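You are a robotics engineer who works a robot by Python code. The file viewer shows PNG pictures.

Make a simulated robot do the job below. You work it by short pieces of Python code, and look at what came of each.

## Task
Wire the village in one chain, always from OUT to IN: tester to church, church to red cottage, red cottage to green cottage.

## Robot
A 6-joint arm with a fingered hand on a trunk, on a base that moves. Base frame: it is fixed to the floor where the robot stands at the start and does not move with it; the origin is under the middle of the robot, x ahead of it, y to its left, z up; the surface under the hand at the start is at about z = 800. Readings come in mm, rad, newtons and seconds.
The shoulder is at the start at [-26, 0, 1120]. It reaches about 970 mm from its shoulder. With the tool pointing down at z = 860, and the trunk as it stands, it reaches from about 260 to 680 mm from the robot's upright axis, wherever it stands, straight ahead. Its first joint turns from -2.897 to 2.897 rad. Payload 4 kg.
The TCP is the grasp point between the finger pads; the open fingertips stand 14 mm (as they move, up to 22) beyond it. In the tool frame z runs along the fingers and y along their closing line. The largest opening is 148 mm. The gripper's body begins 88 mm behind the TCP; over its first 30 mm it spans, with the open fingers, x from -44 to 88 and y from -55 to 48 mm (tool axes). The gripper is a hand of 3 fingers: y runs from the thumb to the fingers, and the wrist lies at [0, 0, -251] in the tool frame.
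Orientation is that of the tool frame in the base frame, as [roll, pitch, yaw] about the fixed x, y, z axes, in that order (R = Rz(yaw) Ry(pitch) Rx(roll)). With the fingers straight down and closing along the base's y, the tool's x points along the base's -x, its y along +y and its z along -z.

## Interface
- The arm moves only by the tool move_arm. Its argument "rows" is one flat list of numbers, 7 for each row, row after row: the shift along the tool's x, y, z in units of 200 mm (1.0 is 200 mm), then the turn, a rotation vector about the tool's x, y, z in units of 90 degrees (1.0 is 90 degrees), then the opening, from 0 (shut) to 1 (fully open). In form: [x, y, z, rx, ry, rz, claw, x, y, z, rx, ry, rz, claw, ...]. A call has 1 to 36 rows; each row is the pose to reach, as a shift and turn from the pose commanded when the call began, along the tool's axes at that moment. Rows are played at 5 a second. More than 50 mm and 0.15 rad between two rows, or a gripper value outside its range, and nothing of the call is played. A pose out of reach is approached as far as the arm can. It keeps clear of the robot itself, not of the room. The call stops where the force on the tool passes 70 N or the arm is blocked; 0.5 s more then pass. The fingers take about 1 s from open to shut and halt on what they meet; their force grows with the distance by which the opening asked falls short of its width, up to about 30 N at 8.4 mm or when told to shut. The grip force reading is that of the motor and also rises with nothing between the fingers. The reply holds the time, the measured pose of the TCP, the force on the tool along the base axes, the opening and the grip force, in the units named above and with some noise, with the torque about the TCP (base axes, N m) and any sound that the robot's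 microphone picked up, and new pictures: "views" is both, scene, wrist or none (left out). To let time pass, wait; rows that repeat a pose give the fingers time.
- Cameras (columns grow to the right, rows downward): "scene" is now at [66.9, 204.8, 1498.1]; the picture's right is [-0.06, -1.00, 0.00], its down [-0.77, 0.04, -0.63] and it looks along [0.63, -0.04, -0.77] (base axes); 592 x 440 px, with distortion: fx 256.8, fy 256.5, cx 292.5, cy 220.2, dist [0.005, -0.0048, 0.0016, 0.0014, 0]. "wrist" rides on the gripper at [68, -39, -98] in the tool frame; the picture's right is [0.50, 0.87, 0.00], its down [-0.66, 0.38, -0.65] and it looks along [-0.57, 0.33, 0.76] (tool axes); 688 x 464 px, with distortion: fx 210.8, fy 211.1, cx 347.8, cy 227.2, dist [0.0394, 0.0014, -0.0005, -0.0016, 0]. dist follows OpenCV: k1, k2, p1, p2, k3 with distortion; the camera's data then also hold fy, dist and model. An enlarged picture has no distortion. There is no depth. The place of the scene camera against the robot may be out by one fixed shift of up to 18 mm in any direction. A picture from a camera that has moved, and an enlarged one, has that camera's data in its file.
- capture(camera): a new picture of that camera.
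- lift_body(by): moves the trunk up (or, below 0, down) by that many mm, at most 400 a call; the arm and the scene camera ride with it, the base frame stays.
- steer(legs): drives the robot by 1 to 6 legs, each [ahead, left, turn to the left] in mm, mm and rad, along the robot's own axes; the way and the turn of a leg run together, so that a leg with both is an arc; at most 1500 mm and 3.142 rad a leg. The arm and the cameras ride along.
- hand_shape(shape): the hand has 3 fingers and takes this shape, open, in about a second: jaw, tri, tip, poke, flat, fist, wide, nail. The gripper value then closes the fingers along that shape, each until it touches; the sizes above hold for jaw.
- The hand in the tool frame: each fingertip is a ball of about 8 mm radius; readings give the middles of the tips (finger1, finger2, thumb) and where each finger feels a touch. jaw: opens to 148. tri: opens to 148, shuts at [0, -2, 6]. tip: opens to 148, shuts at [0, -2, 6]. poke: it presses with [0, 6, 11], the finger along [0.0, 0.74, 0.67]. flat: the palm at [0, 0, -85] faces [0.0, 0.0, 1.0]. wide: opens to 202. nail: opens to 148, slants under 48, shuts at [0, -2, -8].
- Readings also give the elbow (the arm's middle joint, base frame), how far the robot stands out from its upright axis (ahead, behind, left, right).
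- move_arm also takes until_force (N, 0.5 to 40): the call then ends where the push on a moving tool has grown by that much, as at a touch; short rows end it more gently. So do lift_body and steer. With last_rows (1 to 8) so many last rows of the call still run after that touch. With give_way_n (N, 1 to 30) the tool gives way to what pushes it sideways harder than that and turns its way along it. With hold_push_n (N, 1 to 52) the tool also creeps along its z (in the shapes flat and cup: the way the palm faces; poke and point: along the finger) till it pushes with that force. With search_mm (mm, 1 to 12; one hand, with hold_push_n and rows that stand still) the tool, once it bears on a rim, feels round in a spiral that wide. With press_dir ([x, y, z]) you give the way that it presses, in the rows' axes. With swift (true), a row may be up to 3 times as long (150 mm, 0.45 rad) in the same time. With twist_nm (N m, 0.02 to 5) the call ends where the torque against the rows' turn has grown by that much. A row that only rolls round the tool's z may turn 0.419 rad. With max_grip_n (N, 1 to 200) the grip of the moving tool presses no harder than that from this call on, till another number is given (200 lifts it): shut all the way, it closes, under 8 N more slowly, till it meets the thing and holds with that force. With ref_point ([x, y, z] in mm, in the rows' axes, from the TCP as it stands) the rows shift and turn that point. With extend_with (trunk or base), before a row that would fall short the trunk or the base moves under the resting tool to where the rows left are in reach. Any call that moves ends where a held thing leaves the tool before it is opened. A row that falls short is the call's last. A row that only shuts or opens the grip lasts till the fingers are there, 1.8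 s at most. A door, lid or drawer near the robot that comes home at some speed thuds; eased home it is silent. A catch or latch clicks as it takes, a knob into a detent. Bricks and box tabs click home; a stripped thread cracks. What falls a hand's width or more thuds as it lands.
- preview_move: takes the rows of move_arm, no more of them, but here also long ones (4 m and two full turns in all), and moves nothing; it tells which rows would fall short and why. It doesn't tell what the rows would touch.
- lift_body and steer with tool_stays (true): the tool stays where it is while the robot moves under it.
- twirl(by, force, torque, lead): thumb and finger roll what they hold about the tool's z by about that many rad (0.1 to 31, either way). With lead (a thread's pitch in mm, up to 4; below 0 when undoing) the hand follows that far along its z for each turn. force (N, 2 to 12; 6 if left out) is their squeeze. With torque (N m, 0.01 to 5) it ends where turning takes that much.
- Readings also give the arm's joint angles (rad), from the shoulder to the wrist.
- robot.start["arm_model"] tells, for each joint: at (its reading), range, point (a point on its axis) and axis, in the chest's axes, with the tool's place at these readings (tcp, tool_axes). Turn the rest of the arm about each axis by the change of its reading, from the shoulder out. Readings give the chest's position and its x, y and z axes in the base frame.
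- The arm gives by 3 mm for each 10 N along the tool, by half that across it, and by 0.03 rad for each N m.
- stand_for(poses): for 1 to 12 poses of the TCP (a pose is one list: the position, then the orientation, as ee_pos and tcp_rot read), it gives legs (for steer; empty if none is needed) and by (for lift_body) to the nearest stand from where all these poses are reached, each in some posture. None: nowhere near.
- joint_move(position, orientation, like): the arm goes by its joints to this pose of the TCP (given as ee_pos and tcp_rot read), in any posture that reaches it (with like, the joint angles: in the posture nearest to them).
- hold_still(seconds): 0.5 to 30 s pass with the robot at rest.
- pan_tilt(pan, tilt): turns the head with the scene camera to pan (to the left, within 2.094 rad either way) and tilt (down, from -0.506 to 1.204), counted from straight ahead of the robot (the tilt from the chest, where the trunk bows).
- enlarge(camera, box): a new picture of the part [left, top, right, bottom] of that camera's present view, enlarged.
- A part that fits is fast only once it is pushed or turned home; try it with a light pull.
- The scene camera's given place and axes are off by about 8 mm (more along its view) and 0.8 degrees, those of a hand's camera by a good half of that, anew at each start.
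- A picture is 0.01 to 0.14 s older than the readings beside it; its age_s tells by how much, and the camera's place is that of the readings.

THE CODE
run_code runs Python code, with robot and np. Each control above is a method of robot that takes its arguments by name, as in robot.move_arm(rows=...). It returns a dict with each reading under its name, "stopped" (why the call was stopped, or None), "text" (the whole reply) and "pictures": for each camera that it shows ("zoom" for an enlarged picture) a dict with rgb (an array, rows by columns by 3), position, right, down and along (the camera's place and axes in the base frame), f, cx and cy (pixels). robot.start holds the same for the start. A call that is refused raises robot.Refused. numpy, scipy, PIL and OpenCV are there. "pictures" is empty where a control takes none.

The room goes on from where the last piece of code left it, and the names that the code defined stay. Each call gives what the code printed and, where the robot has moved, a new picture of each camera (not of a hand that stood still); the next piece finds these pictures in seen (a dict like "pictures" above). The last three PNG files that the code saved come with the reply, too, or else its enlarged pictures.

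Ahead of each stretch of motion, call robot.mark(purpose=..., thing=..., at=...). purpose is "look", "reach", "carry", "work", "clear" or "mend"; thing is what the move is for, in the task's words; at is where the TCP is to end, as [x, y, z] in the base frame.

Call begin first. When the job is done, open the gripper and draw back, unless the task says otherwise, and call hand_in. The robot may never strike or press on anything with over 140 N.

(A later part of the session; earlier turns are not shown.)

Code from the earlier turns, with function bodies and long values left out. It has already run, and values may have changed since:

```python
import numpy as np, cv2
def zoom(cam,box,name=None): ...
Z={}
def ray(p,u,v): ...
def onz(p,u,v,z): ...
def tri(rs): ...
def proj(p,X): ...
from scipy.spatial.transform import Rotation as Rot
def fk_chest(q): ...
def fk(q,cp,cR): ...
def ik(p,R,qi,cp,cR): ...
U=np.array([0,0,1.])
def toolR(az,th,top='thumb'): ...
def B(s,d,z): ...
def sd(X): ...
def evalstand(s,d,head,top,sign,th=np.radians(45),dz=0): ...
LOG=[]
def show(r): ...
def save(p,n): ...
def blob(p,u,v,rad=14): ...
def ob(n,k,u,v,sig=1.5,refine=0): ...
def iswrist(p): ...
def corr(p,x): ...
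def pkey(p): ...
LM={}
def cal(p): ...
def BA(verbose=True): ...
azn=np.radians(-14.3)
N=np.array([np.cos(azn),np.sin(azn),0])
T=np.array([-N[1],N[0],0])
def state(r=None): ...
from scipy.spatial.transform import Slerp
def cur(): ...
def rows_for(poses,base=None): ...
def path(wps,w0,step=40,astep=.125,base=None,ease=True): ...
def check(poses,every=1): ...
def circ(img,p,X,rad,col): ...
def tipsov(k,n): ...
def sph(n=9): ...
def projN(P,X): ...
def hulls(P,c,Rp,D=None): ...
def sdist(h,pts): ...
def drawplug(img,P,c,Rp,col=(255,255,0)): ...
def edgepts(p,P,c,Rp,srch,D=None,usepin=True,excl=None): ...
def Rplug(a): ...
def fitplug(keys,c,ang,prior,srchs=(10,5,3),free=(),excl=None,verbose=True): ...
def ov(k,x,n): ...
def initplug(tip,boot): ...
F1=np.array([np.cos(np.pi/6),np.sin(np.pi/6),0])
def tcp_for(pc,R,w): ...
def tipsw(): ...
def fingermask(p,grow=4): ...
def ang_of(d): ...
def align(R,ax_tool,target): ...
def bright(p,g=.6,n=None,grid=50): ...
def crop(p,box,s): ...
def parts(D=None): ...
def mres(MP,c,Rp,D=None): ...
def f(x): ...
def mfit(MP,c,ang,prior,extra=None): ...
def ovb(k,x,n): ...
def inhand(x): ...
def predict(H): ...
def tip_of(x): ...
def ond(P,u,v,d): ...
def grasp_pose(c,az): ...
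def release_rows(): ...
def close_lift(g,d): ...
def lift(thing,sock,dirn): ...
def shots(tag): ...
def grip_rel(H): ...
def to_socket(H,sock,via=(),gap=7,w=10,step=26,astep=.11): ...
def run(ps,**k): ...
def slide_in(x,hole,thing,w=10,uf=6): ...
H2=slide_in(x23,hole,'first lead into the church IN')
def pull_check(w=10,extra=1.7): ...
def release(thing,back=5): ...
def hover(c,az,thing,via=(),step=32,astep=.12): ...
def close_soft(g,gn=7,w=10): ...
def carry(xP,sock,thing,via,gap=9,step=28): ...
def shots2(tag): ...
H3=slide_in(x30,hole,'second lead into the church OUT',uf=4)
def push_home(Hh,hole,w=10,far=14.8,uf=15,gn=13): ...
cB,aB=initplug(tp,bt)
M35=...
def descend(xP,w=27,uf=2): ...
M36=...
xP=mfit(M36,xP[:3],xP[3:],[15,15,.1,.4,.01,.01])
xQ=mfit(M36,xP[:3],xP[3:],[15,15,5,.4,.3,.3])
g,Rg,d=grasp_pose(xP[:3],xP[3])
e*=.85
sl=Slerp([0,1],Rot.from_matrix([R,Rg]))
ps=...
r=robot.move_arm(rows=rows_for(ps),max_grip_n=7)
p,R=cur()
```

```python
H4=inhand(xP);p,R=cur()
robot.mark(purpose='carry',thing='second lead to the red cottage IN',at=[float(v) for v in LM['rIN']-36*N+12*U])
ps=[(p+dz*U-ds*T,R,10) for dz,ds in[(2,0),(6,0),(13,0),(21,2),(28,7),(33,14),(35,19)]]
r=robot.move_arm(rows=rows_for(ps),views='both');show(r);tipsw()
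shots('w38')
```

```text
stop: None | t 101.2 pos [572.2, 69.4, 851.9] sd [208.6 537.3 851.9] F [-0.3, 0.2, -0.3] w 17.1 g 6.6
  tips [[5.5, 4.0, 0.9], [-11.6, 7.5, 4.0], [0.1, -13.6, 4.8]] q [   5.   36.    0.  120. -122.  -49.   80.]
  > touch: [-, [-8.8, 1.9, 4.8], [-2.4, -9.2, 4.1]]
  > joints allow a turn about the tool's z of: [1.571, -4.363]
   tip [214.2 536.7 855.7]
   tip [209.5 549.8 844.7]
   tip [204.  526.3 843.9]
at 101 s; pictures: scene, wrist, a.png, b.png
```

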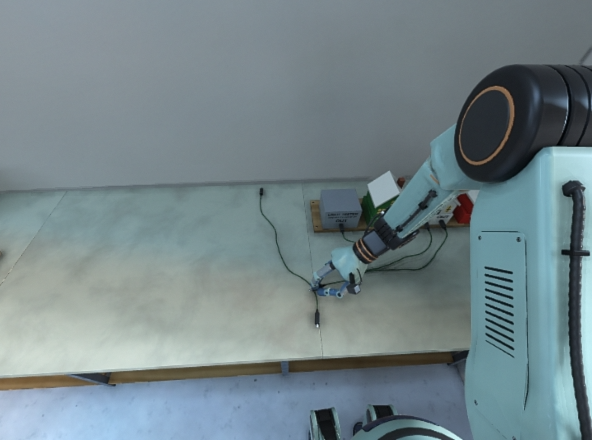

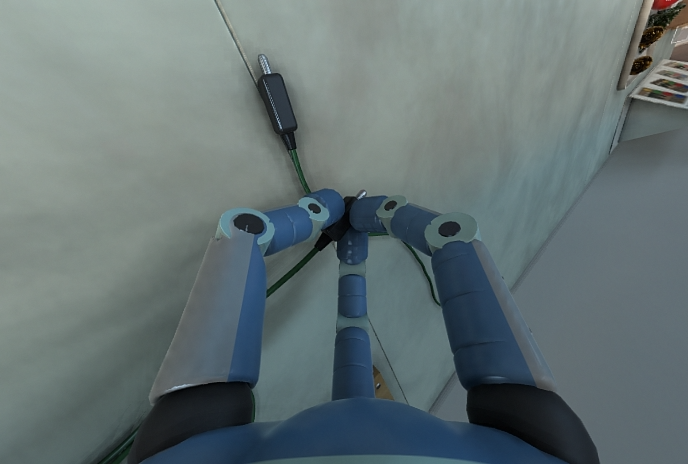

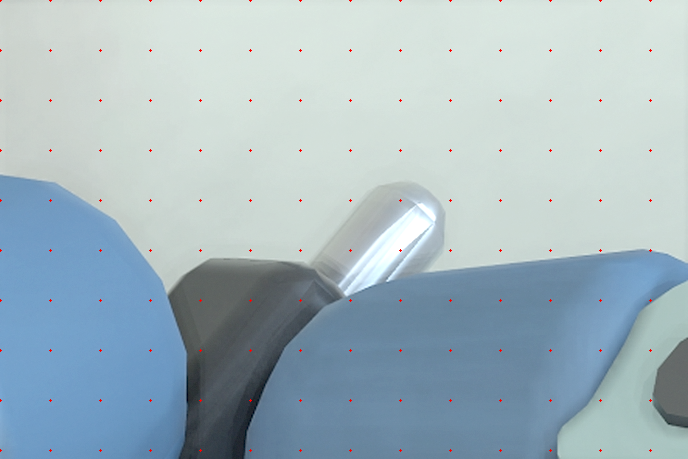

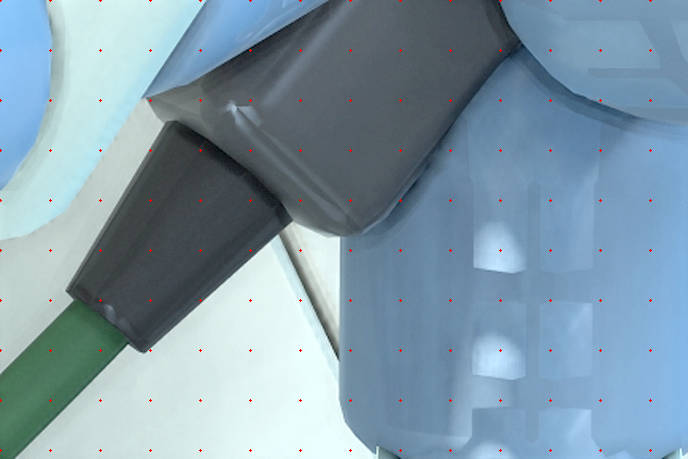

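```python
M38={'w38p':[[(168,293),(185,273),(210,259),(260,260),(305,264),(325,278),(342,294)],[(310,262),(345,220),(375,189),(405,181),(430,192),(445,215),(443,245),(425,268)],[]],
 'w38b':[[(150,104),(160,119),(297,222),(330,235),(362,234),(385,216),(420,172),(470,100),(515,52)],[],[(165,124),(115,210),(67,292),(145,352),(220,287),(288,223)]]}
xh=predict(H4);x38=mfit(M38,xh[:3],xh[3:],[5,5,5,.5,.5,.5]);ovb('w38p',x38,'a');ovb('w38b',x38,'b')
H4=inhand(x38);grip_rel(H4)
for n,pt in[('f1 distal 7N',(25,-7.5)),('f1 distal 13N',(19,-10)),('f1 knuckle 7N',(46,-37)),('f1 knuckle 13N',(42,-38))]:
    print(n,H4['R'].T@(pt[0]*F1+[0,0,pt[1]]-H4['c']))
for n,pt in[('f1 distal 13N',(19,-10))]:
    print('earlier grips',n,H3['R'].T@(pt[0]*F1+[0,0,pt[1]]-H3['c']),H2['R'].T@(pt[0]*F1+[0,0,pt[1]]-H2['c']))
```

```text
c sd [208.6 537.  840.2] +- [0.2 0.1 0.3] yaw vs N,pitch down,roll [107.8  -0.3  -9. ] +- [0.4 0.6 1.4] tip sd [231.4 529.7 840.3] rms 0.93
tip in plug frame [ 5.5 -3.9 15.1]
tip in plug frame [ -3.1 -13.    2.6]
tip in plug frame [-1.1 10.9  5.5]
f1 distal 7N [13.7 -6.6 33.2]
f1 distal 13N [ 7.6 -5.8 31.2]
f1 knuckle 7N [ 10.  -12.   68.9]
f1 knuckle 13N [  6.4 -11.4  67. ]
earlier grips f1 distal 13N [-3.6 -3.  34.2] [-2.1 -3.3 36.2]
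at 101 s; pictures: a.png, b.png
```

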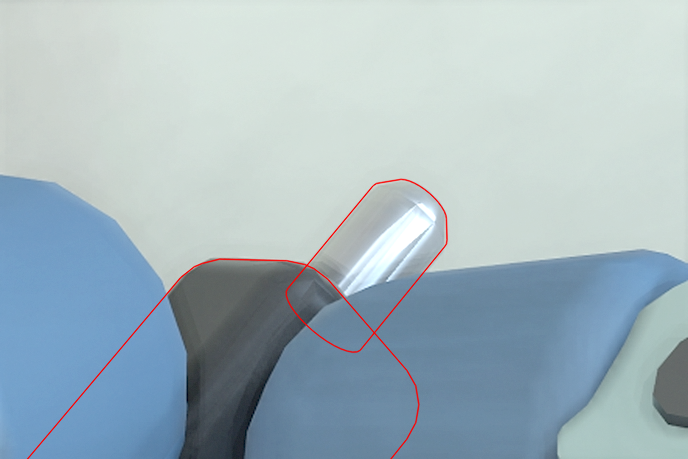

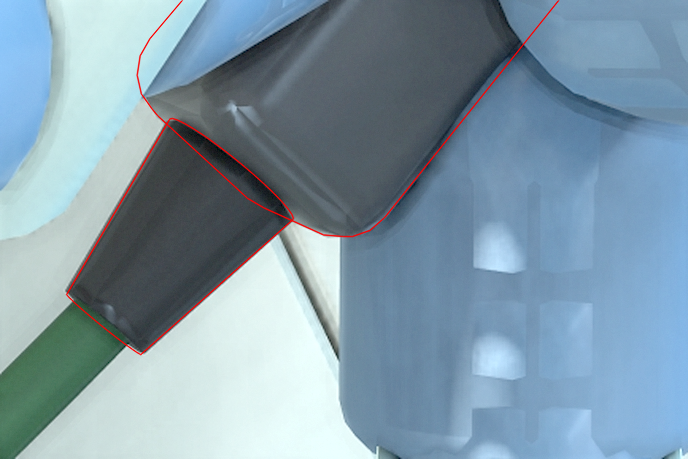

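```python
p,R=cur()
# expect the nose to dip about 8 degrees in the firmer grip
Hx=dict(H4);pin=H4['c']+H4['R']@np.array([-2,0,4.]);Q=Rot.from_rotvec(H4['R'][:,1]*np.radians(8)).as_matrix()
Hx['tip']=pin+Q@(H4['tip']-pin);Hx['c']=pin+Q@(H4['c']-pin);Hx['ax']=Q@H4['ax'];Hx['R']=Q@H4['R']
ps=to_socket(Hx,'rIN',via=[(B(60,545,868),.4),(B(-200,555,868),.85),(B(-312,625,858),1.)],gap=11,step=32)
print(len(ps))
r=run(ps+[ps[-1]],max_grip_n=13,views='both');tipsw()
shots2('w39')
```

```text
0 [200.3 537.8 853.5] [   7.   36.  121. -120.  -49.   79.] 0.0 10
4 [122.8 542.  864.9] [  20.   33.  131. -104.  -48.   70.] 0.0 10
8 [ 27.1 545.5 868. ] [ 35.  33. 135. -92. -50.  66.] 0.0 10
12 [-95.4 543.5 868. ] [ 49.  36. 132. -85. -52.  68.] 0.0 10
16 [-216.7  560.2  867.7] [ 56.  39. 124. -77. -51.  77.] 0.0 10
20 [-313.9  628.   857.6] [ 53.  46. 107. -70. -44.  91.] 0.0 10
24 [-325.8  719.4  848.6] [ 46.  52.  92. -74. -37. 104.] 0.0 10
pre [-325.8  719.4  848.6] tilt 49.2
25
stop: None | t 106.9 pos [616.9, -492.0, 849.0] sd [-324.4  719.3  849. ] F [-0.1, 0.0, -0.7] w 13.8 g 12.9
  tips [[3.1, 1.9, 0.5], [-11.2, 6.0, 3.8], [0.1, -13.6, 4.8]] q [ 46.  52.   0.  92. -74. -37. 103.]
  > touch: [-, [-8.9, 1.7, 4.8], [-2.1, -9.3, 6.0]]
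  > joints allow a turn about the tool's z of: [1.222, -4.712]
   tip [-324.6  722.1  851.4]
   tip [-335.1  717.3  841.4]
   tip [-312.5  719.1  840.8]
at 107 s; pictures: scene, wrist, a.png, b.png
```

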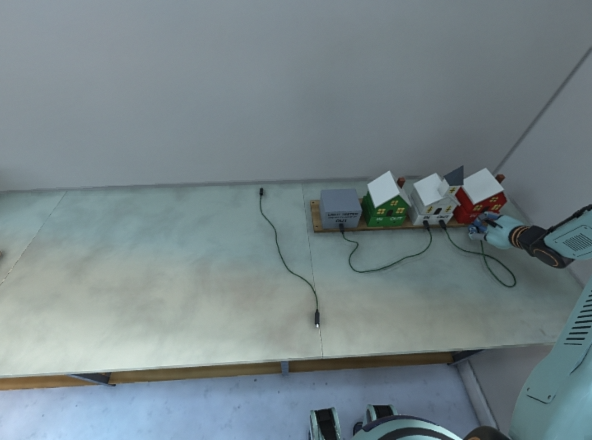

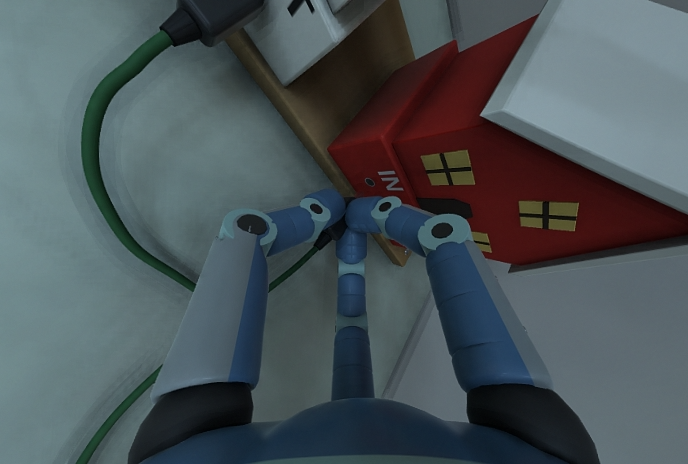

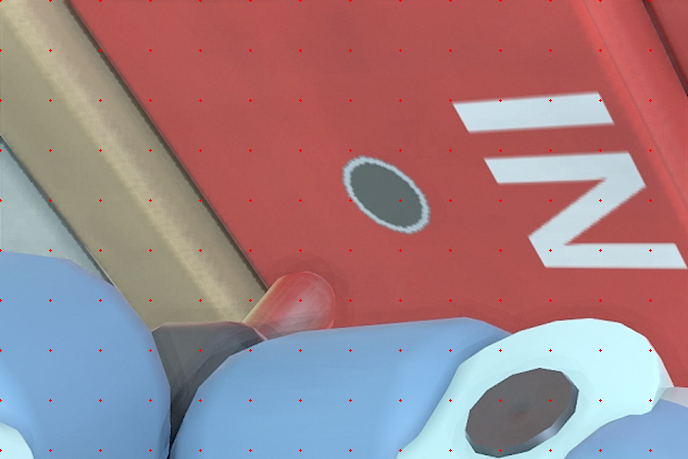

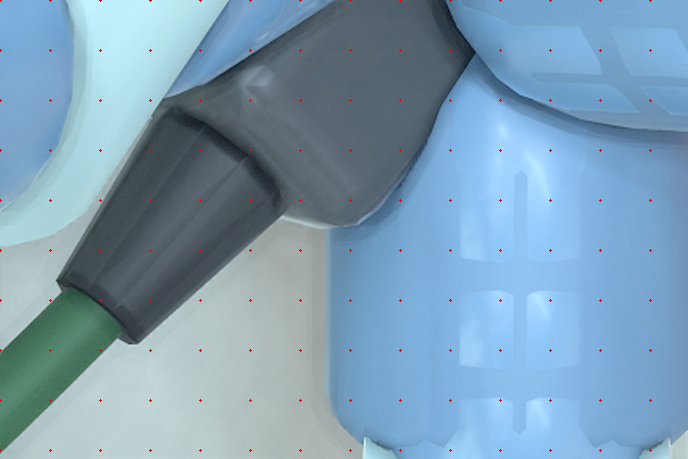

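```python
M39={'w39p':[[(154,328),(165,324),(200,322),(240,322),(252,328),(262,338)],[(245,319),(262,297),(282,277),(305,271),(325,279),(335,300),(333,322)],[]],
 'w39b':[[(285,217),(310,224),(335,227),(357,223),(385,195),(435,118),(470,58)],[],[(155,118),(108,198),(58,281),(135,343),(210,277),(280,215)]]}
xh=predict(Hx);x39=mfit(M39,xh[:3],xh[3:],[5,5,5,.5,.5,.5]);ovb('w39p',x39,'a');ovb('w39b',x39,'b')
H4=inhand(x39);grip_rel(H4)
hole=onz(cal(Z['w39p']),386.5,195,836.8);print('hole',sd(hole),sd(LM['rIN']),sd(ond(cal(Z['w39p']),386.5,195,756.5)))
# place of the top finger's joints from their hinge discs
Z['w39']=r['pictures']['wrist'];p,R=cur()
e_t=np.cross([0,0,1.],F1)
for n,uv,off in[('distal',(386,206.5),-8),('knuckle',(441,231),-10)]:
    o,dd=ray(cal(Z['w39']),*uv);o=R.T@(o-p);dd=R.T@dd;X=o+dd*(off-o@e_t)/(dd@e_t);X=X-off*e_t
    print(n,round(X@F1,1),round(X[2],1),H4['R'].T@(X-H4['c']))
```

```text
c sd [-325.   721.8  835.7] +- [0.1 0.3 0.4] yaw vs N,pitch down,roll [-2.2 -2.  -7.2] +- [0.4 0.6 1.4] tip sd [-325.9  745.6  836.5] rms 2.33
tip in plug frame [ 0.8 -1.5 15.7]
tip in plug frame [ -3.9 -10.9   4.6]
tip in plug frame [-3.  11.7  6.8]
hole [-326.   755.9  836.8] [-325.5  755.5  836.7] [-326.5  756.5  836.1]
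distal 23.3 -9.9 [ 6.6 -4.2 37. ]
knuckle 40.6 -40.2 [-3.8 -8.4 70. ]
at 107 s; pictures: a.png, b.png
```

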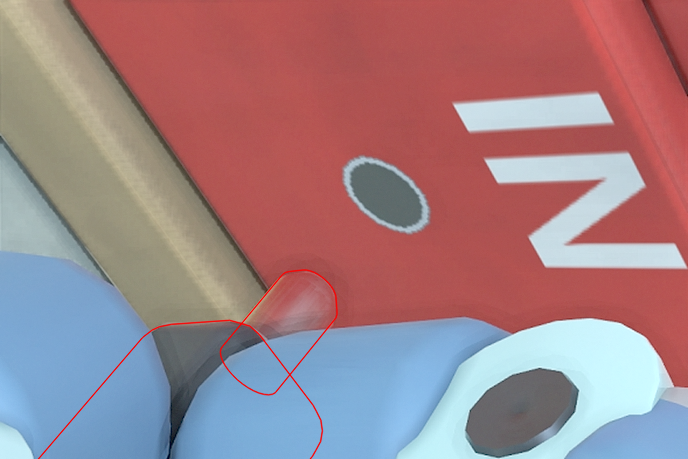

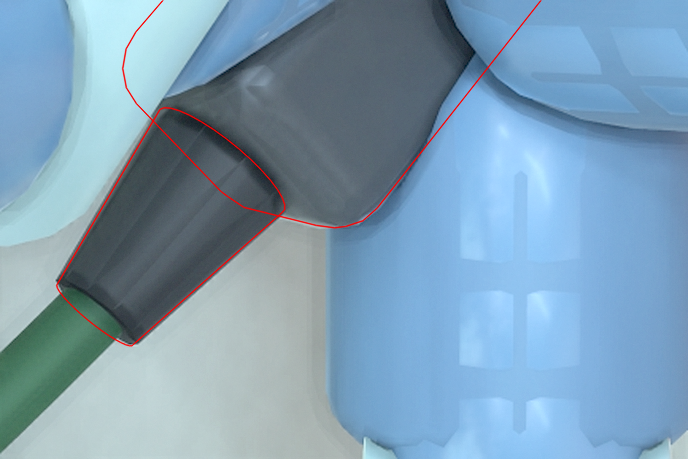

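```python
def slide_in(x,hole,thing,w=10,uf=4,noseup=0.):
    p,R=cur();Hh=inhand(x);tip=tip_of(x);Ri=align(R,Hh['ax'],np.cos(noseup)*N+np.sin(noseup)*U)
    gap=(hole-tip)@N;off=hole-tip-gap*N;print('offset',sd(off),'gap',round(gap,1))
    p1=tip+off-Ri@Hh['tip']
    robot.mark(purpose='work',thing=thing,at=[float(v) for v in p1+(gap+9)*N])
    ds=[max(0,gap-7),max(.3,gap-4.8),max(.5,gap-3.2)]+list(np.arange(gap-1.7,gap+13,1.5))
    r=robot.move_arm(rows=rows_for([(p1+d*N,Ri,w) for d in ds]),until_force=uf);show(r)
    p2,R2=cur();dep=(p2+R2@Hh['tip']-hole);print('tip vs hole',sd(dep),'F sd',sd(np.array(r['force'])));return Hh
H4=slide_in(x39,hole,'second lead into the red cottage IN',uf=5,noseup=np.radians(2.5))
shots('w40')
```

```text
offset [-0.  -0.   0.3] gap 10.3
stop: stopped in row 8: the force on the tool changed by as much as was asked; the commanded pose now lies on the row's line, as far along as the tool got | t 109.0 pos [629.0, -496.0, 850.0] sd [-325.3  732.   850. ] F [-0.8, 0.9, 1.0] w 14.8 g 13.2
  tips [[2.5, 1.1, 0.5], [-11.2, 6.0, 3.8], [0.1, -13.6, 4.8]] q [ 46.  53.   0.  89. -78. -38. 107.]
  > touch: [[-1.9, 4.4, 8.4], [-9.1, 1.7, 3.9], [-2.0, -8.9, 5.1]]
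  > joints allow a turn about the tool's z of: [1.047, -4.887]
  > stopped in row 8: the force on the tool changed by as much as was asked; the commanded pose now lies on the row's line, as far along as the tool got
tip vs hole [0.2 2.6 0.9] F sd [ 0.7 -1.   1. ]
at 109 s; pictures: scene, wrist, a.png, b.png
```

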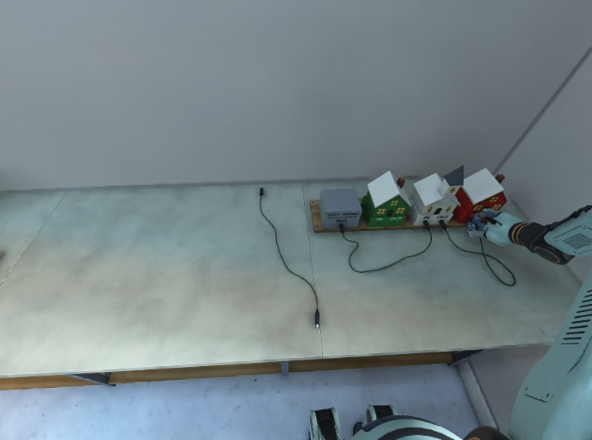

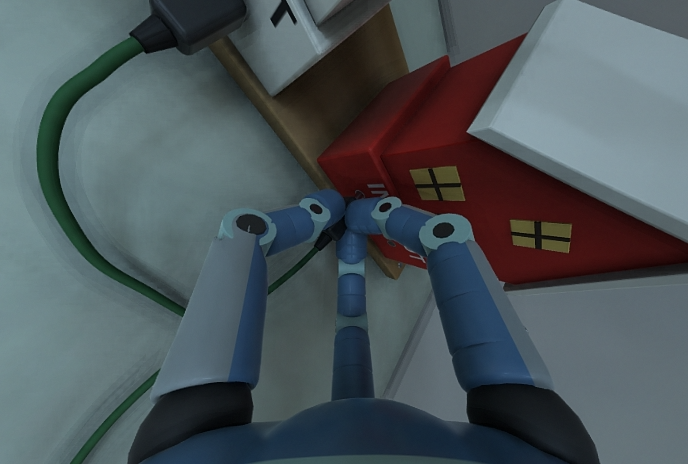

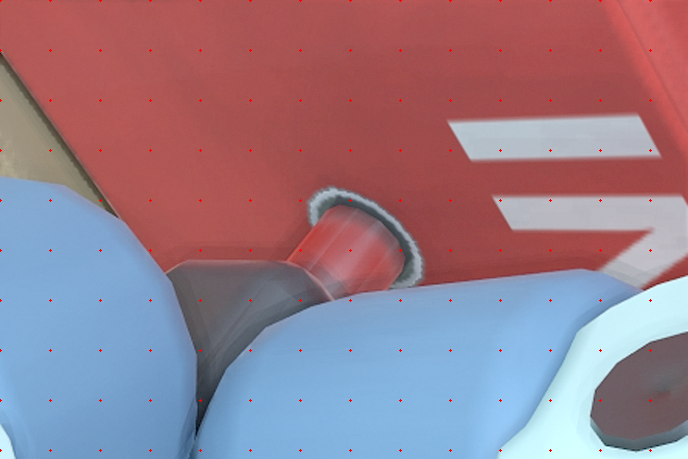

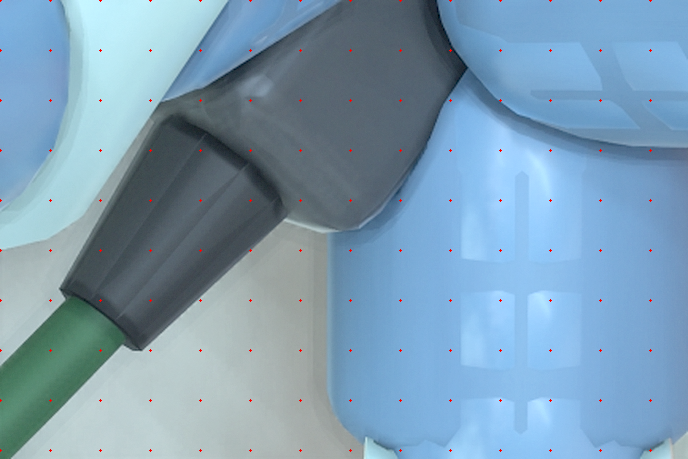

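```python
r=push_home(H4,hole,gn=16,far=14.6);shots('w41')
```

```text
stop: None | t 112.1 pos [636.6, -498.6, 850.4] sd [-325.9  740.   850.4] F [-12.8, 5.1, 4.9] w 16.0 g 15.8
  tips [[4.3, 1.3, -0.9], [-11.2, 6.0, 3.8], [0.1, -13.6, 4.8]] q [ 45.  54.   0.  87. -79. -37. 109.]
  > touch: [[-1.6, 4.6, 9.1], [-9.7, 2.4, 4.3], [-2.2, -8.6, 4.7]]
  > joints allow a turn about the tool's z of: [1.047, -4.887]
  > heard: snap
moved [-0.6  8.   0.4] tip vs hole [-0.5 10.5  1.2] F sd [  1.8 -13.7   4.9]
at 112 s; pictures: scene, wrist, a.png, b.png
```

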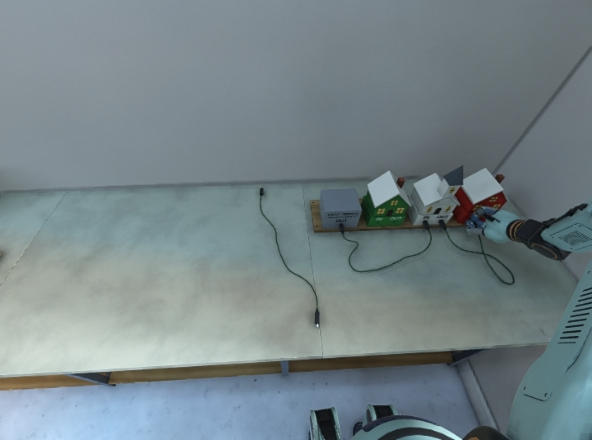

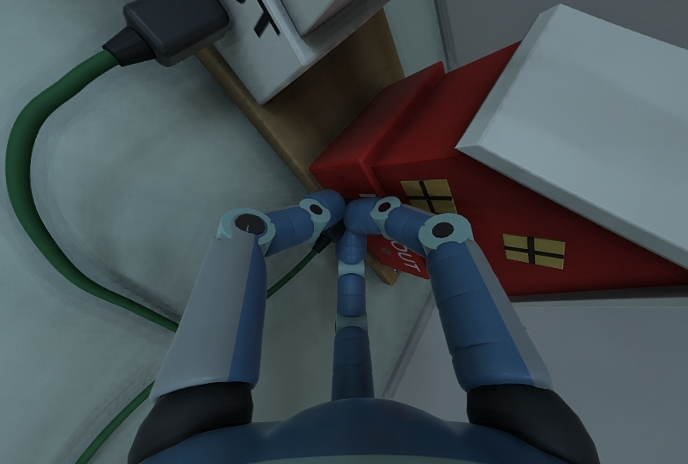

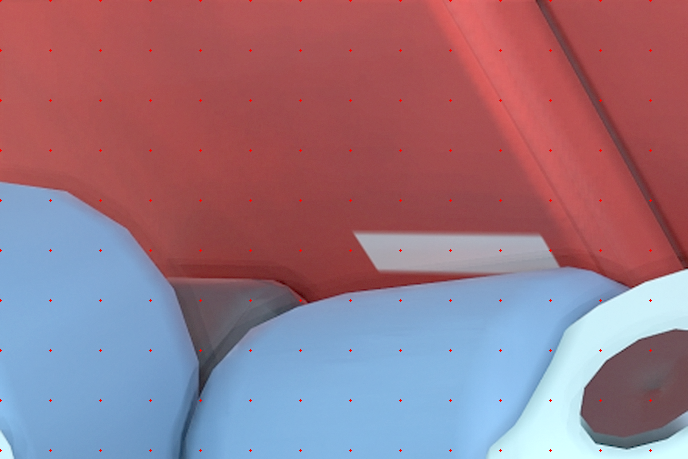

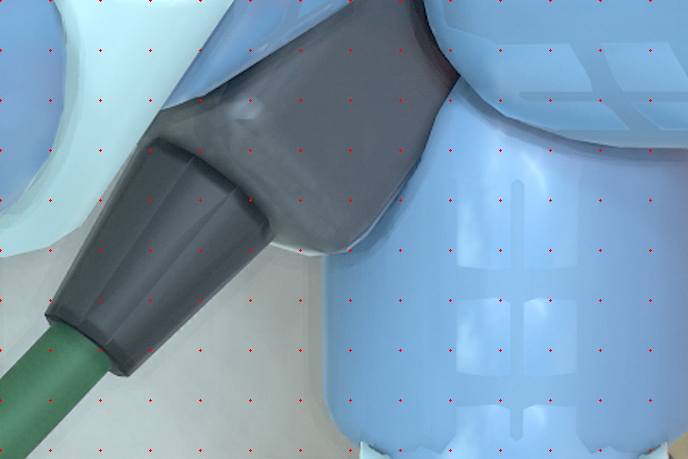

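```python
r=pull_check(extra=1.9)
Z['w42p']=zoom('wrist',[332,174,384,213]);bright(Z['w42p'],n='a')
Z['s42f']=zoom('scene',[243,178,283,210]);bright(Z['s42f'],n='b',g=.8)
Z['s42n']=zoom('scene',[295,298,340,334]);bright(Z['s42n'],n='c',g=.8)
```

```text
stop: None | t 114.0 pos [635.4, -496.9, 848.9] sd [-324.6  738.4  848.9] F [2.6, -0.4, 2.3] w 15.6 g 15.5
  tips [[3.2, 2.3, 0.9], [-11.1, 6.6, 3.4], [-0.9, -13.2, 4.8]] q [ 46.  54.   0.  88. -78. -38. 107.]
  > mean force: [2.2, -0.44, 2.49]
  > touch: [[0.0, 5.4, 9.9], [-7.5, 2.8, 4.0], [-1.5, -9.2, 4.6]]
  > joints allow a turn about the tool's z of: [1.047, -4.887]
moved [ 1.4 -1.6 -1.5] F sd [0.3 2.6 2.3]
at 114 s; pictures: scene, wrist, a.png, b.png, c.png
```

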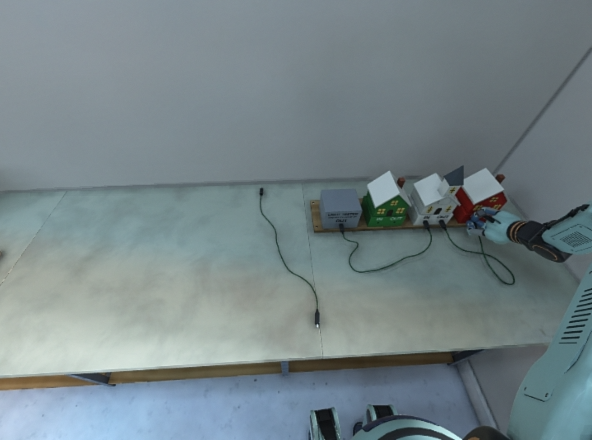

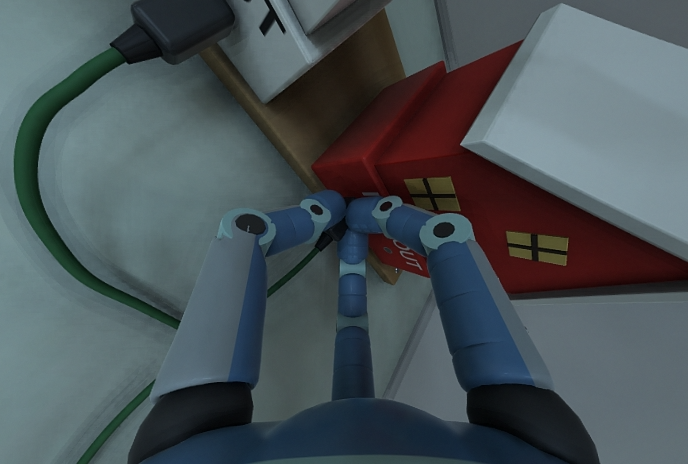

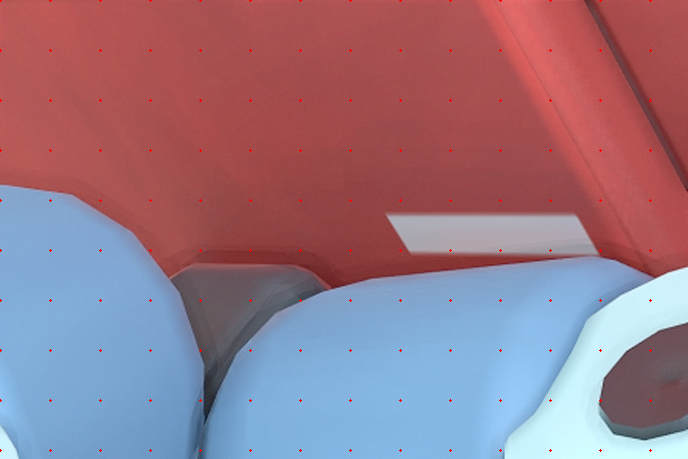

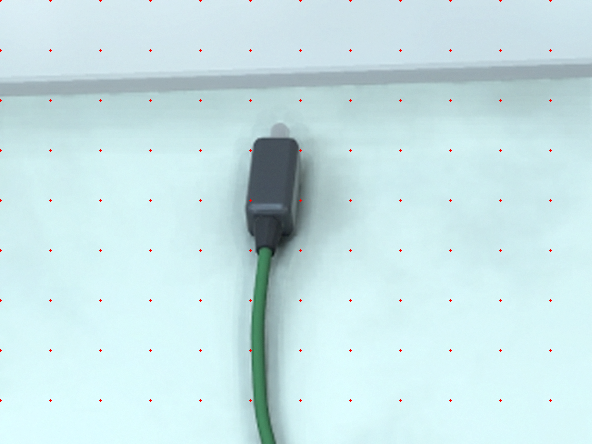

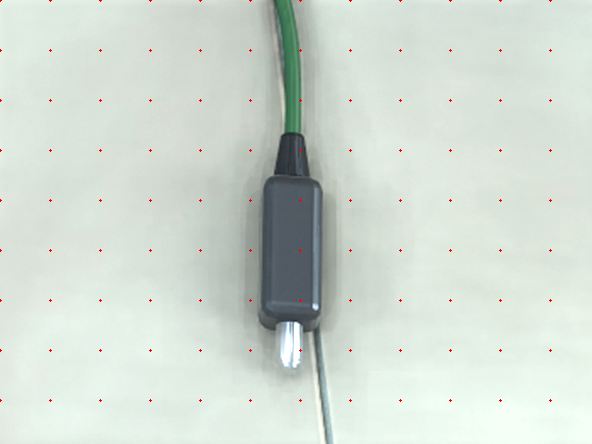

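```python
Ps=cal(Z['s42f']);tp=onz(Ps,280,128,806);bt=onz(Ps,265,249,806);print(sd(tp),sd(bt),'back edge',sd(onz(Ps,280,86,799.5)))
cC,aC=initplug(tp,bt);print(sd(cC),np.degrees(aC[0]-azn))
Ps=cal(Z['s42n']);print('Cn',sd(onz(Ps,290,370,806)),sd(onz(Ps,292,134,806)))
TH=np.radians(52);BACK=6.5
g,Rg,d=grasp_pose(cC,aC[0]);p,R=cur()
sl=Slerp([0,1],Rot.from_matrix([R,Rg]))
wps=[(B(-270,675,905),sl(.1).as_matrix(),27),(B(60,670,915),sl(.5).as_matrix(),27),(B(320,760,900),sl(.9).as_matrix(),27),(g+31*U-28*d+8*np.cross(U,d),Rg,27),(g,Rg,27)]
ps=path(wps,27,step=42);check(ps,2)
print(robot.preview_move(rows=rows_for(ps))['text'])
```

```text
[371.3 975.1 806. ] [374.3 927.8 806. ] back edge [372.4 999.4 799.5]
[372.8 951.9 806. ] -3.6483949738868233
Cn [219.1 445.  806. ] [213.  494.1 806. ]
0 [-315.9  722.9  862.9] [ 46.  51.  93. -76. -39. 104.] 0.0 27
2 [-271.8  675.5  904.8] [ 47.  40. 109. -70. -41.  96.] 0.0 27
4 [-204.2  664.3  909.4] [ 42.  34. 120. -58. -41.  86.] 0.0 27
6 [-123.9  660.5  912.5] [ 33.  30. 130. -42. -42.  76.] 0.0 27
8 [-38.9 662.4 914.3] [ 20.  27. 137. -23. -44.  68.] 0.0 27
10 [ 42.9 668.3 915. ] [  6.  26. 140.  -5. -44.  62.] 0.0 27
12 [123.8 678.2 914.1] [ -8.  27. 138.  13. -43.  57.] 0.0 27
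14 [211.9 697.  910.7] [-22.  30. 130.  32. -41.  48.] 0.0 27
16 [286.6 728.  905.1] [-29.  35. 118.  47. -39.  38.] 0.0 27
18 [328.4 775.5 897.4] [-31.  41. 105.  57. -35.  28.] 0.0 27
20 [360.5 850.2 879. ] [-30.  51.  85.  69. -30.  12.] 0.0 27
22 [383.1 919.  848.5] [-28.  64.  62.  87. -27.  -9.] 0.0 27
24 [373.2 945.7 818.1] [-26.  71.  52.  92. -26. -16.] 0.0 27
every row is in reach
fingertips at the last pose, as now bent (base frame): [[1010.0, 127.0, 817.0], [1002.0, 117.0, 807.0], [1010.0, 138.0, 806.0]]
at 114 s; pictures: scene, wrist
```

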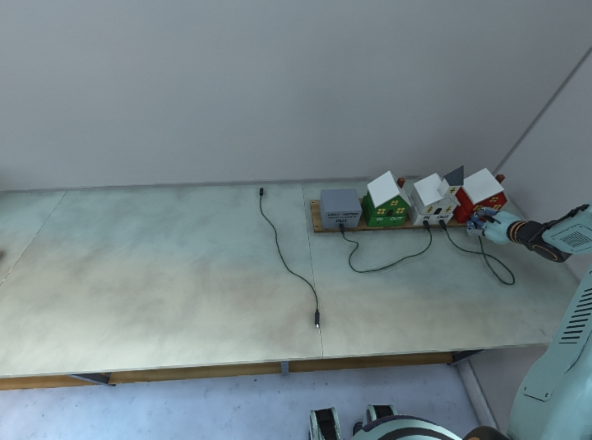

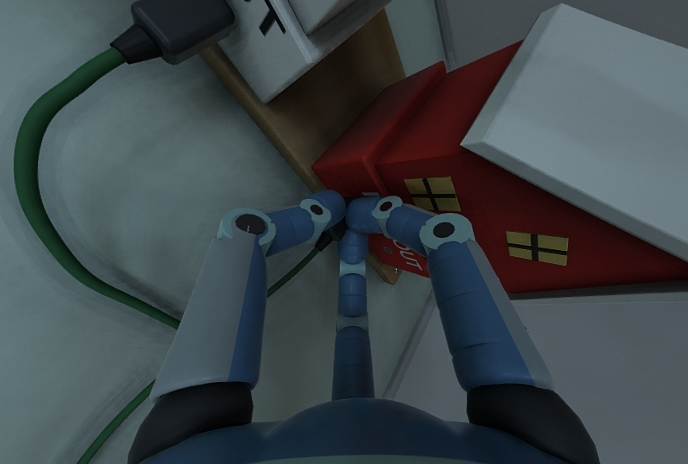

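```python
def release(thing,back=5,gn=3):
    p,R=cur()
    robot.mark(purpose='clear',thing=thing,at=[float(v) for v in p-(back+17)*N+24*U])
    n=int(np.ceil(back/2.2))
    ps=[(p+.5*N,R,10),(p+.5*N,R,10)]+[(p-back*(i+1)/n*N,R,10) for i in range(n)]+[(p-(back+1)*N,R,15)]
    p=p-(back+1)*N
    ps+=[(p-1.5*N,R,19),(p-4*N+1*U,R,23),(p-7*N+4*U,R,26.5),(p-11*N+12*U,R,27),(p-16*N+25*U,R,27)]
    r=robot.move_arm(rows=rows_for(ps),max_grip_n=gn);show(r);return r
r=release('second lead at the red cottage IN',back=9)
Z['w43']=zoom('wrist',[240,70,430,235]);bright(Z['w43'],n='a',grid=0)
ps=hover(cC,aC[0],'third lead, plug for the red cottage OUT',via=[(B(-260,675,905),.1),(B(60,670,915),.5),(B(320,760,900),.9)],step=42)
r=run(ps+[ps[-1]],views='both')
Z['w44']=zoom('wrist',[295,160,385,235]);bright(Z['w44'],n='b',g=.55)
```

```text
stop: None | t 117.1 pos [608.5, -491.2, 872.7] sd [-325.7  711.   872.7] F [0.4, 0.6, 0.1] w 25.2 g 0.1
  tips [[18.1, 10.1, 6.0], [-18.6, 11.1, 6.2], [0.0, -21.0, 6.3]] q [ 48.  49.   0.  93. -79. -39. 106.]
  > joints allow a turn about the tool's z of: [1.047, -4.887]
0 [-310.5  700.5  882.6] [ 48.  46.  98. -77. -40. 103.] 0.0 27
4 [-167.1  661.2  910.5] [ 38.  32. 125. -51. -42.  82.] 0.0 27
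8 [ -3.5 664.1 914.7] [ 14.  26. 139. -16. -44.  66.] 0.0 27
12 [161.2 684.8 913. ] [-14.  28. 135.  21. -43.  53.] 0.0 27
16 [309.5 746.3 902.1] [-31.  38. 113.  52. -37.  34.] 0.0 27
20 [370.3 874.8 864.6] [-29.  56.  78.  74. -29.   6.] 0.0 27
22 [382.9 918.2 849.1] [-28.  63.  62.  87. -27.  -9.] 0.0 27
stop: None | t 122.1 pos [982.3, 143.6, 845.5] sd [381.8 916.4 845.5] F [-0.6, -1.1, 0.6] w 25.5 g 0.0
  tips [[18.1, 10.1, 6.0], [-18.6, 11.1, 6.2], [0.0, -21.0, 6.3]] q [-28.  64.   0.  63.  87. -27.  -9.]
  > joints allow a turn about the tool's z of: [3.142, -2.793]
at 122 s; pictures: scene, wrist, a.png, b.png
```

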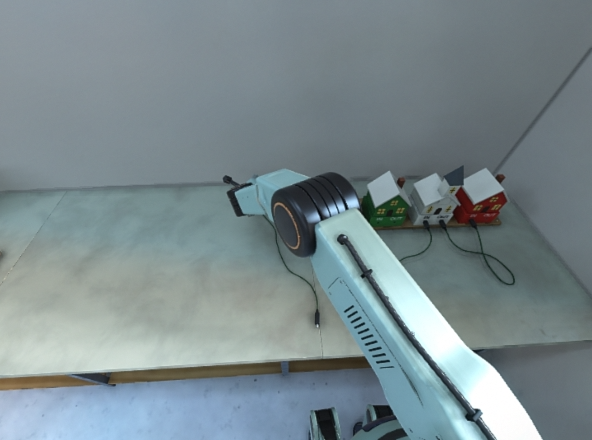

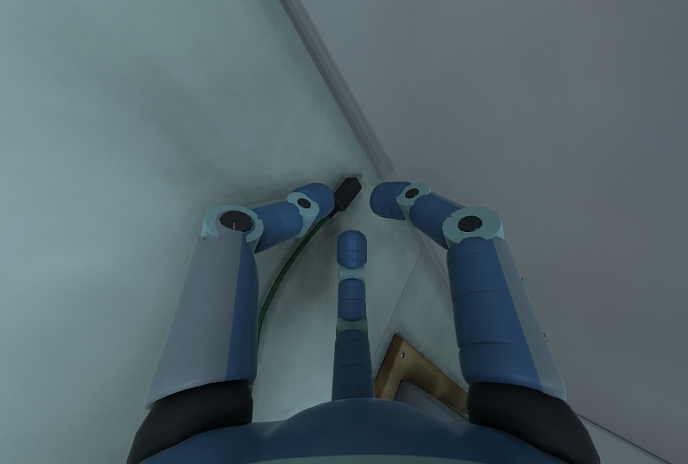

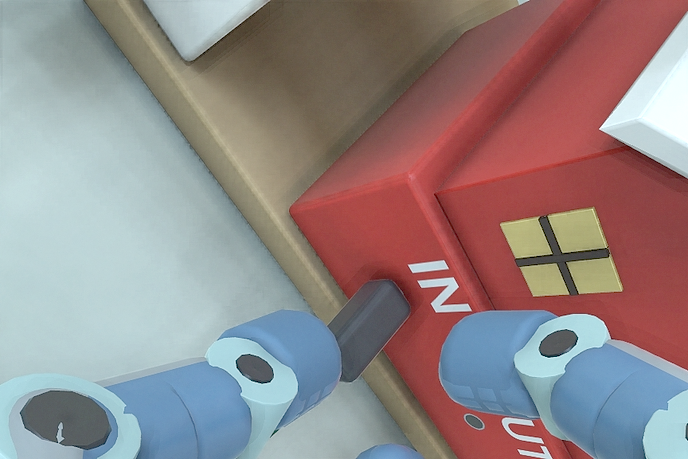

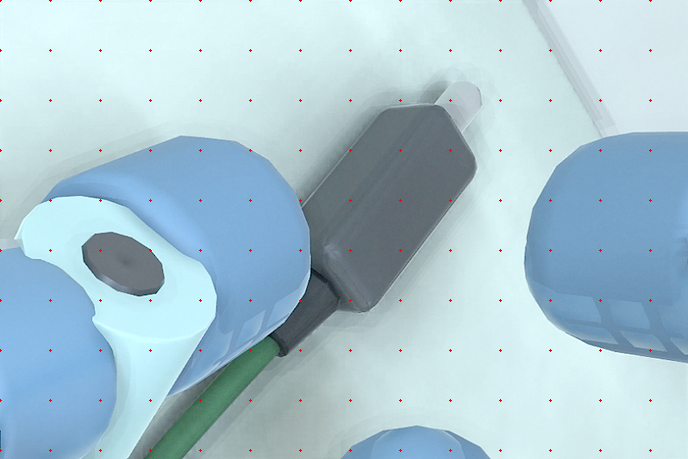

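```python
M44={'w44':[[(304,201),(345,154),(385,110),(405,105),(442,106),(458,130),(475,160),(473,177),(420,243),(370,308),(358,312),(340,309)],[(436,101),(452,84),(468,81),(481,91),(481,106),(463,131)],[(285,355),(310,333),(335,310)]]}
xP=mfit(M44,np.r_[cC[:2],806.1],aC,[15,15,.1,.4,.01,.01]);ovb('w44',xP,'a')
g,Rg,d=descend(xP)
r=close_soft(g)
Z['w45']=zoom('wrist',[305,175,385,262]);ovb('w45',xP,'b')
```

```text
c sd [372.4 951.8 806.1] +- [0.1 0.1 0.1] yaw vs N,pitch down,roll [-3.9  0.3 -0.2] +- [0.3 0.5 0.6] tip sd [370.7 975.7 805.9] rms 1.17
stop: None | t 123.4 pos [1011.1, 127.0, 826.0] sd [372.8 948.4 826. ] F [-0.1, -1.1, 0.1] w 25.5 g 0.1
  tips [[18.1, 10.1, 6.0], [-18.6, 11.1, 6.2], [0.0, -21.0, 6.3]] q [-26.  70.   0.  52.  94. -26. -17.]
  > joints allow a turn about the tool's z of: [3.316, -2.618]
stop: stopped in row 6: the force on the tool changed by as much as was asked; the commanded pose now lies on the row's line, as far along as the tool got | t 125.2 pos [1009.5, 128.7, 821.5] sd [374.1 946.4 821.5] F [-0.1, -0.6, 1.1] w 26.2 g 0.0
  tips [[18.1, 10.1, 6.0], [-18.6, 11.1, 6.2], [0.0, -21.0, 6.3]] q [-27.  71.   0.  51.  94. -26. -17.]
  > touch: [-, -, [-5.4, -21.9, 15.0]]
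  > joints allow a turn about the tool's z of: [3.316, -2.618]
  > stopped in row 6: the force on the tool changed by as much as was asked; the commanded pose now lies on the row's line, as far along as the tool got
   tip [373.2 963.9 834.1]
   tip [355.3 943.5 809.4]
   tip [392.3 946.2 809.3]
target [372.8 945.6 818.1]
stop: None | t 127.3 pos [1008.8, 128.0, 819.7] sd [373.2 945.9 819.7] F [-1.3, -0.6, 2.3] w 15.9 g 7.1
  tips [[5.2, 2.6, 0.9], [-9.5, 7.3, 5.4], [-0.6, -14.7, 5.6]] q [-26.  71.   0.  52.  93. -26. -17.]
  > mean force: [-0.35, -0.28, 1.91]
  > touch: [-, [-8.5, 3.8, 4.6], [-1.6, -8.7, 5.1]]
  > joints allow a turn about the tool's z of: [3.316, -2.618]
   tip [373.3 950.2 823.7]
   tip [362.  946.6 812.8]
   tip [385.6 946.4 810. ]
tip in plug frame [-1.8  0.7 17.6]
tip in plug frame [ -4.6 -10.7   6.7]
tip in plug frame [-6.4 12.8  4. ]
at 127 s; pictures: scene, wrist, a.png, b.png
```

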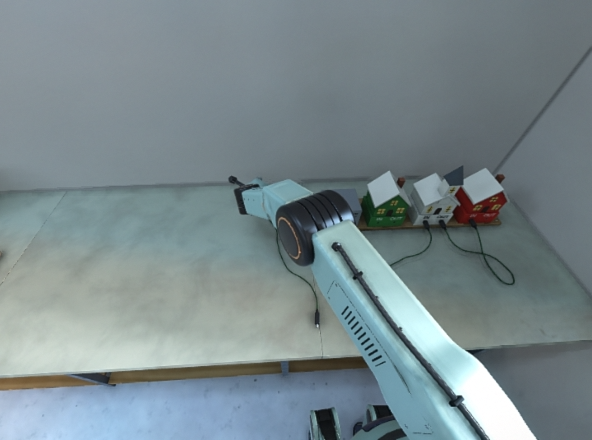

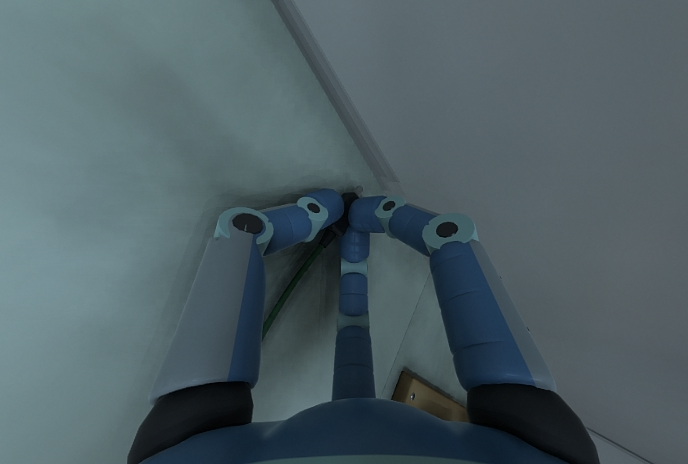

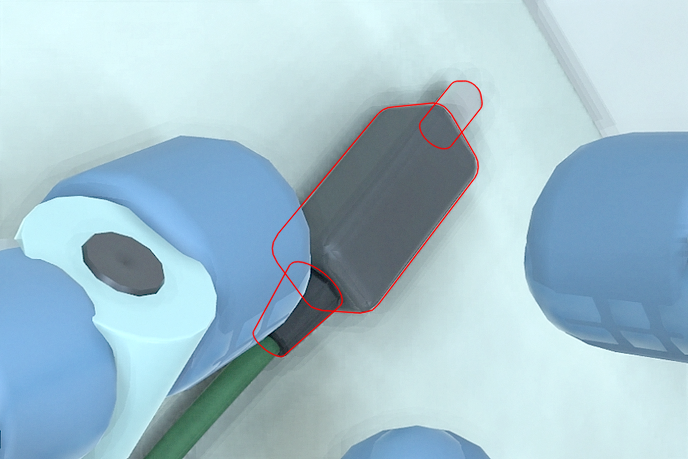

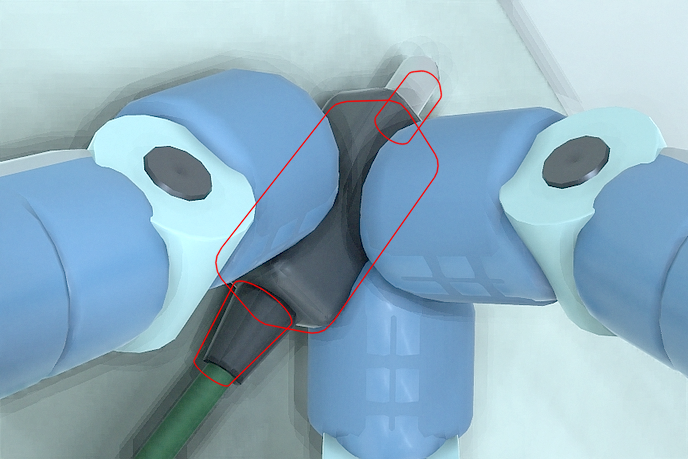

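```python
H5=inhand(xP);p,R=cur()
Ri=align(R,H5['ax'],N);pre=LM['rOUT']-11*N-Ri@H5['tip']
Rz=lambda a:Rot.from_rotvec(np.radians(a)*U).as_matrix()@Ri
up=[(p+dz*U-dd*N,R,10) for dz,dd in((2,0),(6,0),(13,1),(24,5))]
wps=[(B(355,850,910),Rz(-10),10),(B(260,700,950),Rz(-32),10),(B(30,610,930),Rz(-50),10),(B(-220,570,890),Rz(-42),10),(B(-365,610,865),Rz(-12),10),(pre-22*N+2*U,Ri,10),(pre,Ri,10)]
ps=up+path(wps,10,step=38,astep=.115,base=up[-1][:2]);check(ps,2);print(len(ps))
print(robot.preview_move(rows=rows_for(ps[:36]))['text'])
```

```text
0 [373.2 945.9 821.7] [-26.  70.  52.  94. -26. -17.] 0.0 10
2 [373.2 944.9 832.7] [-27.  69.  53.  94. -26. -17.] 0.0 10
4 [371.6 926.7 856.7] [-28.  63.  61.  90. -28. -12.] 0.0 10
6 [359.7 868.7 901. ] [-30.  52.  79.  84. -33.   1.] 0.0 10
8 [337.5 805.8 926.2] [-34.  44.  92.  85. -41.   9.] 0.0 10
10 [296.4 741.8 944.5] [-36.  37. 104.  89. -48.  17.] 0.0 10
12 [250.7 691.6 949.9] [-37.  32. 113.  92. -52.  23.] 0.0 10
14 [191.  657.2 946.4] [-34.  29. 122.  89. -53.  31.] 0.0 10
16 [117.9 632.6 939.5] [-27.  26. 130.  84. -52.  38.] 0.0 10
18 [ 43.3 613.4 931.5] [-19.  25. 135.  77. -51.  44.] 0.0 10
20 [-28.  593.7 922.4] [ -7.  25. 142.  60. -50.  53.] 0.0 10
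22 [-102.   574.2  910.7] [  8.  26. 145.  37. -51.  61.] 0.0 10
24 [-174.   565.   898.1] [ 24.  30. 144.  18. -52.  64.] 0.0 10
26 [-239.9  575.1  886.7] [ 37.  34. 137.  -1. -49.  66.] 0.0 10
28 [-308.3  593.3  876.2] [ 49.  40. 124. -32. -45.  74.] 0.0 10
30 [-362.6  609.2  865.7] [ 56.  47. 108. -60. -44.  88.] 0.0 10
32 [-378.4  674.7  854.3] [ 54.  54.  90. -78. -44. 102.] 0.0 10
34 [-379.   714.7  850.3] [ 51.  57.  82. -82. -43. 108.] 0.0 10
35
every row is in reach
fingertips at the last pose, as now bent (base frame): [[604.0, -545.0, 853.0], [597.0, -556.0, 842.0], [602.0, -531.0, 840.0]]
at 127 s; pictures: scene, wrist
```

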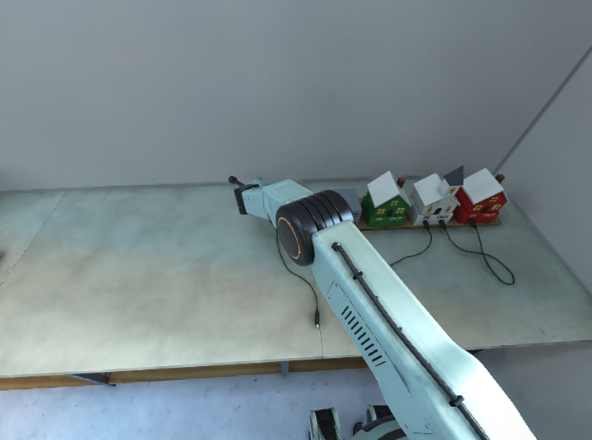

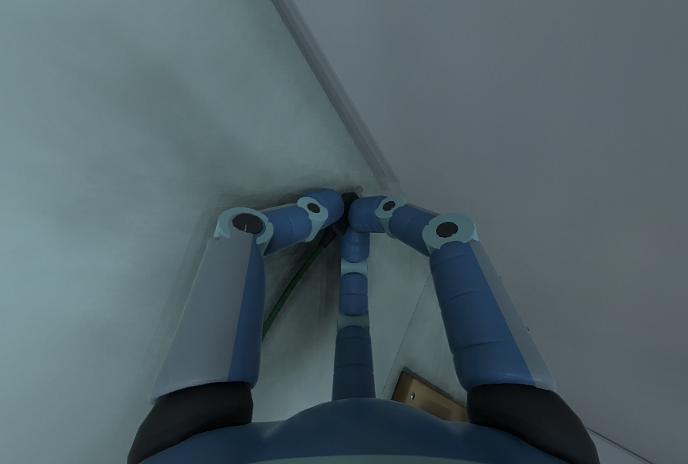

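```python
wps=[(B(355,850,910),Rz(-10),10),(B(260,705,950),Rz(-32),10),(B(30,630,930),Rz(-50),10),(B(-220,590,890),Rz(-42),10),(B(-365,615,865),Rz(-12),10),(pre-22*N+2*U,Ri,10),(pre,Ri,10)]
ps=up+path(wps,10,step=38,astep=.115,base=up[-1][:2])
robot.mark(purpose='carry',thing='third lead to the red cottage OUT',at=[float(v) for v in pre])
k=22
r=run(ps[:k],views='both');tipsw()
Z['s46']=zoom('scene',[230,200,450,365]);bright(Z['s46'],n='a',g=.8,grid=0)
```

```text
stop: None | t 132.2 pos [568.7, -214.3, 918.5] sd [-67.2 604.  918.5] F [0.4, 0.1, 0.1] w 16.9 g 7.0
  tips [[5.2, 2.6, 0.9], [-12.2, 6.1, 5.3], [-0.6, -14.7, 5.6]] q [  1.  26.   0. 141.  50. -48.  54.]
  > touch: [-, [-9.6, 1.8, 5.4], [-2.8, -10.1, 5.1]]
  > joints allow a turn about the tool's z of: [1.92, -3.84]
   tip [-70.1 607.2 922.5]
   tip [-74.6 595.3 909.3]
   tip [-58.5 612.8 908.8]
at 132 s; pictures: scene, wrist, a.png
```

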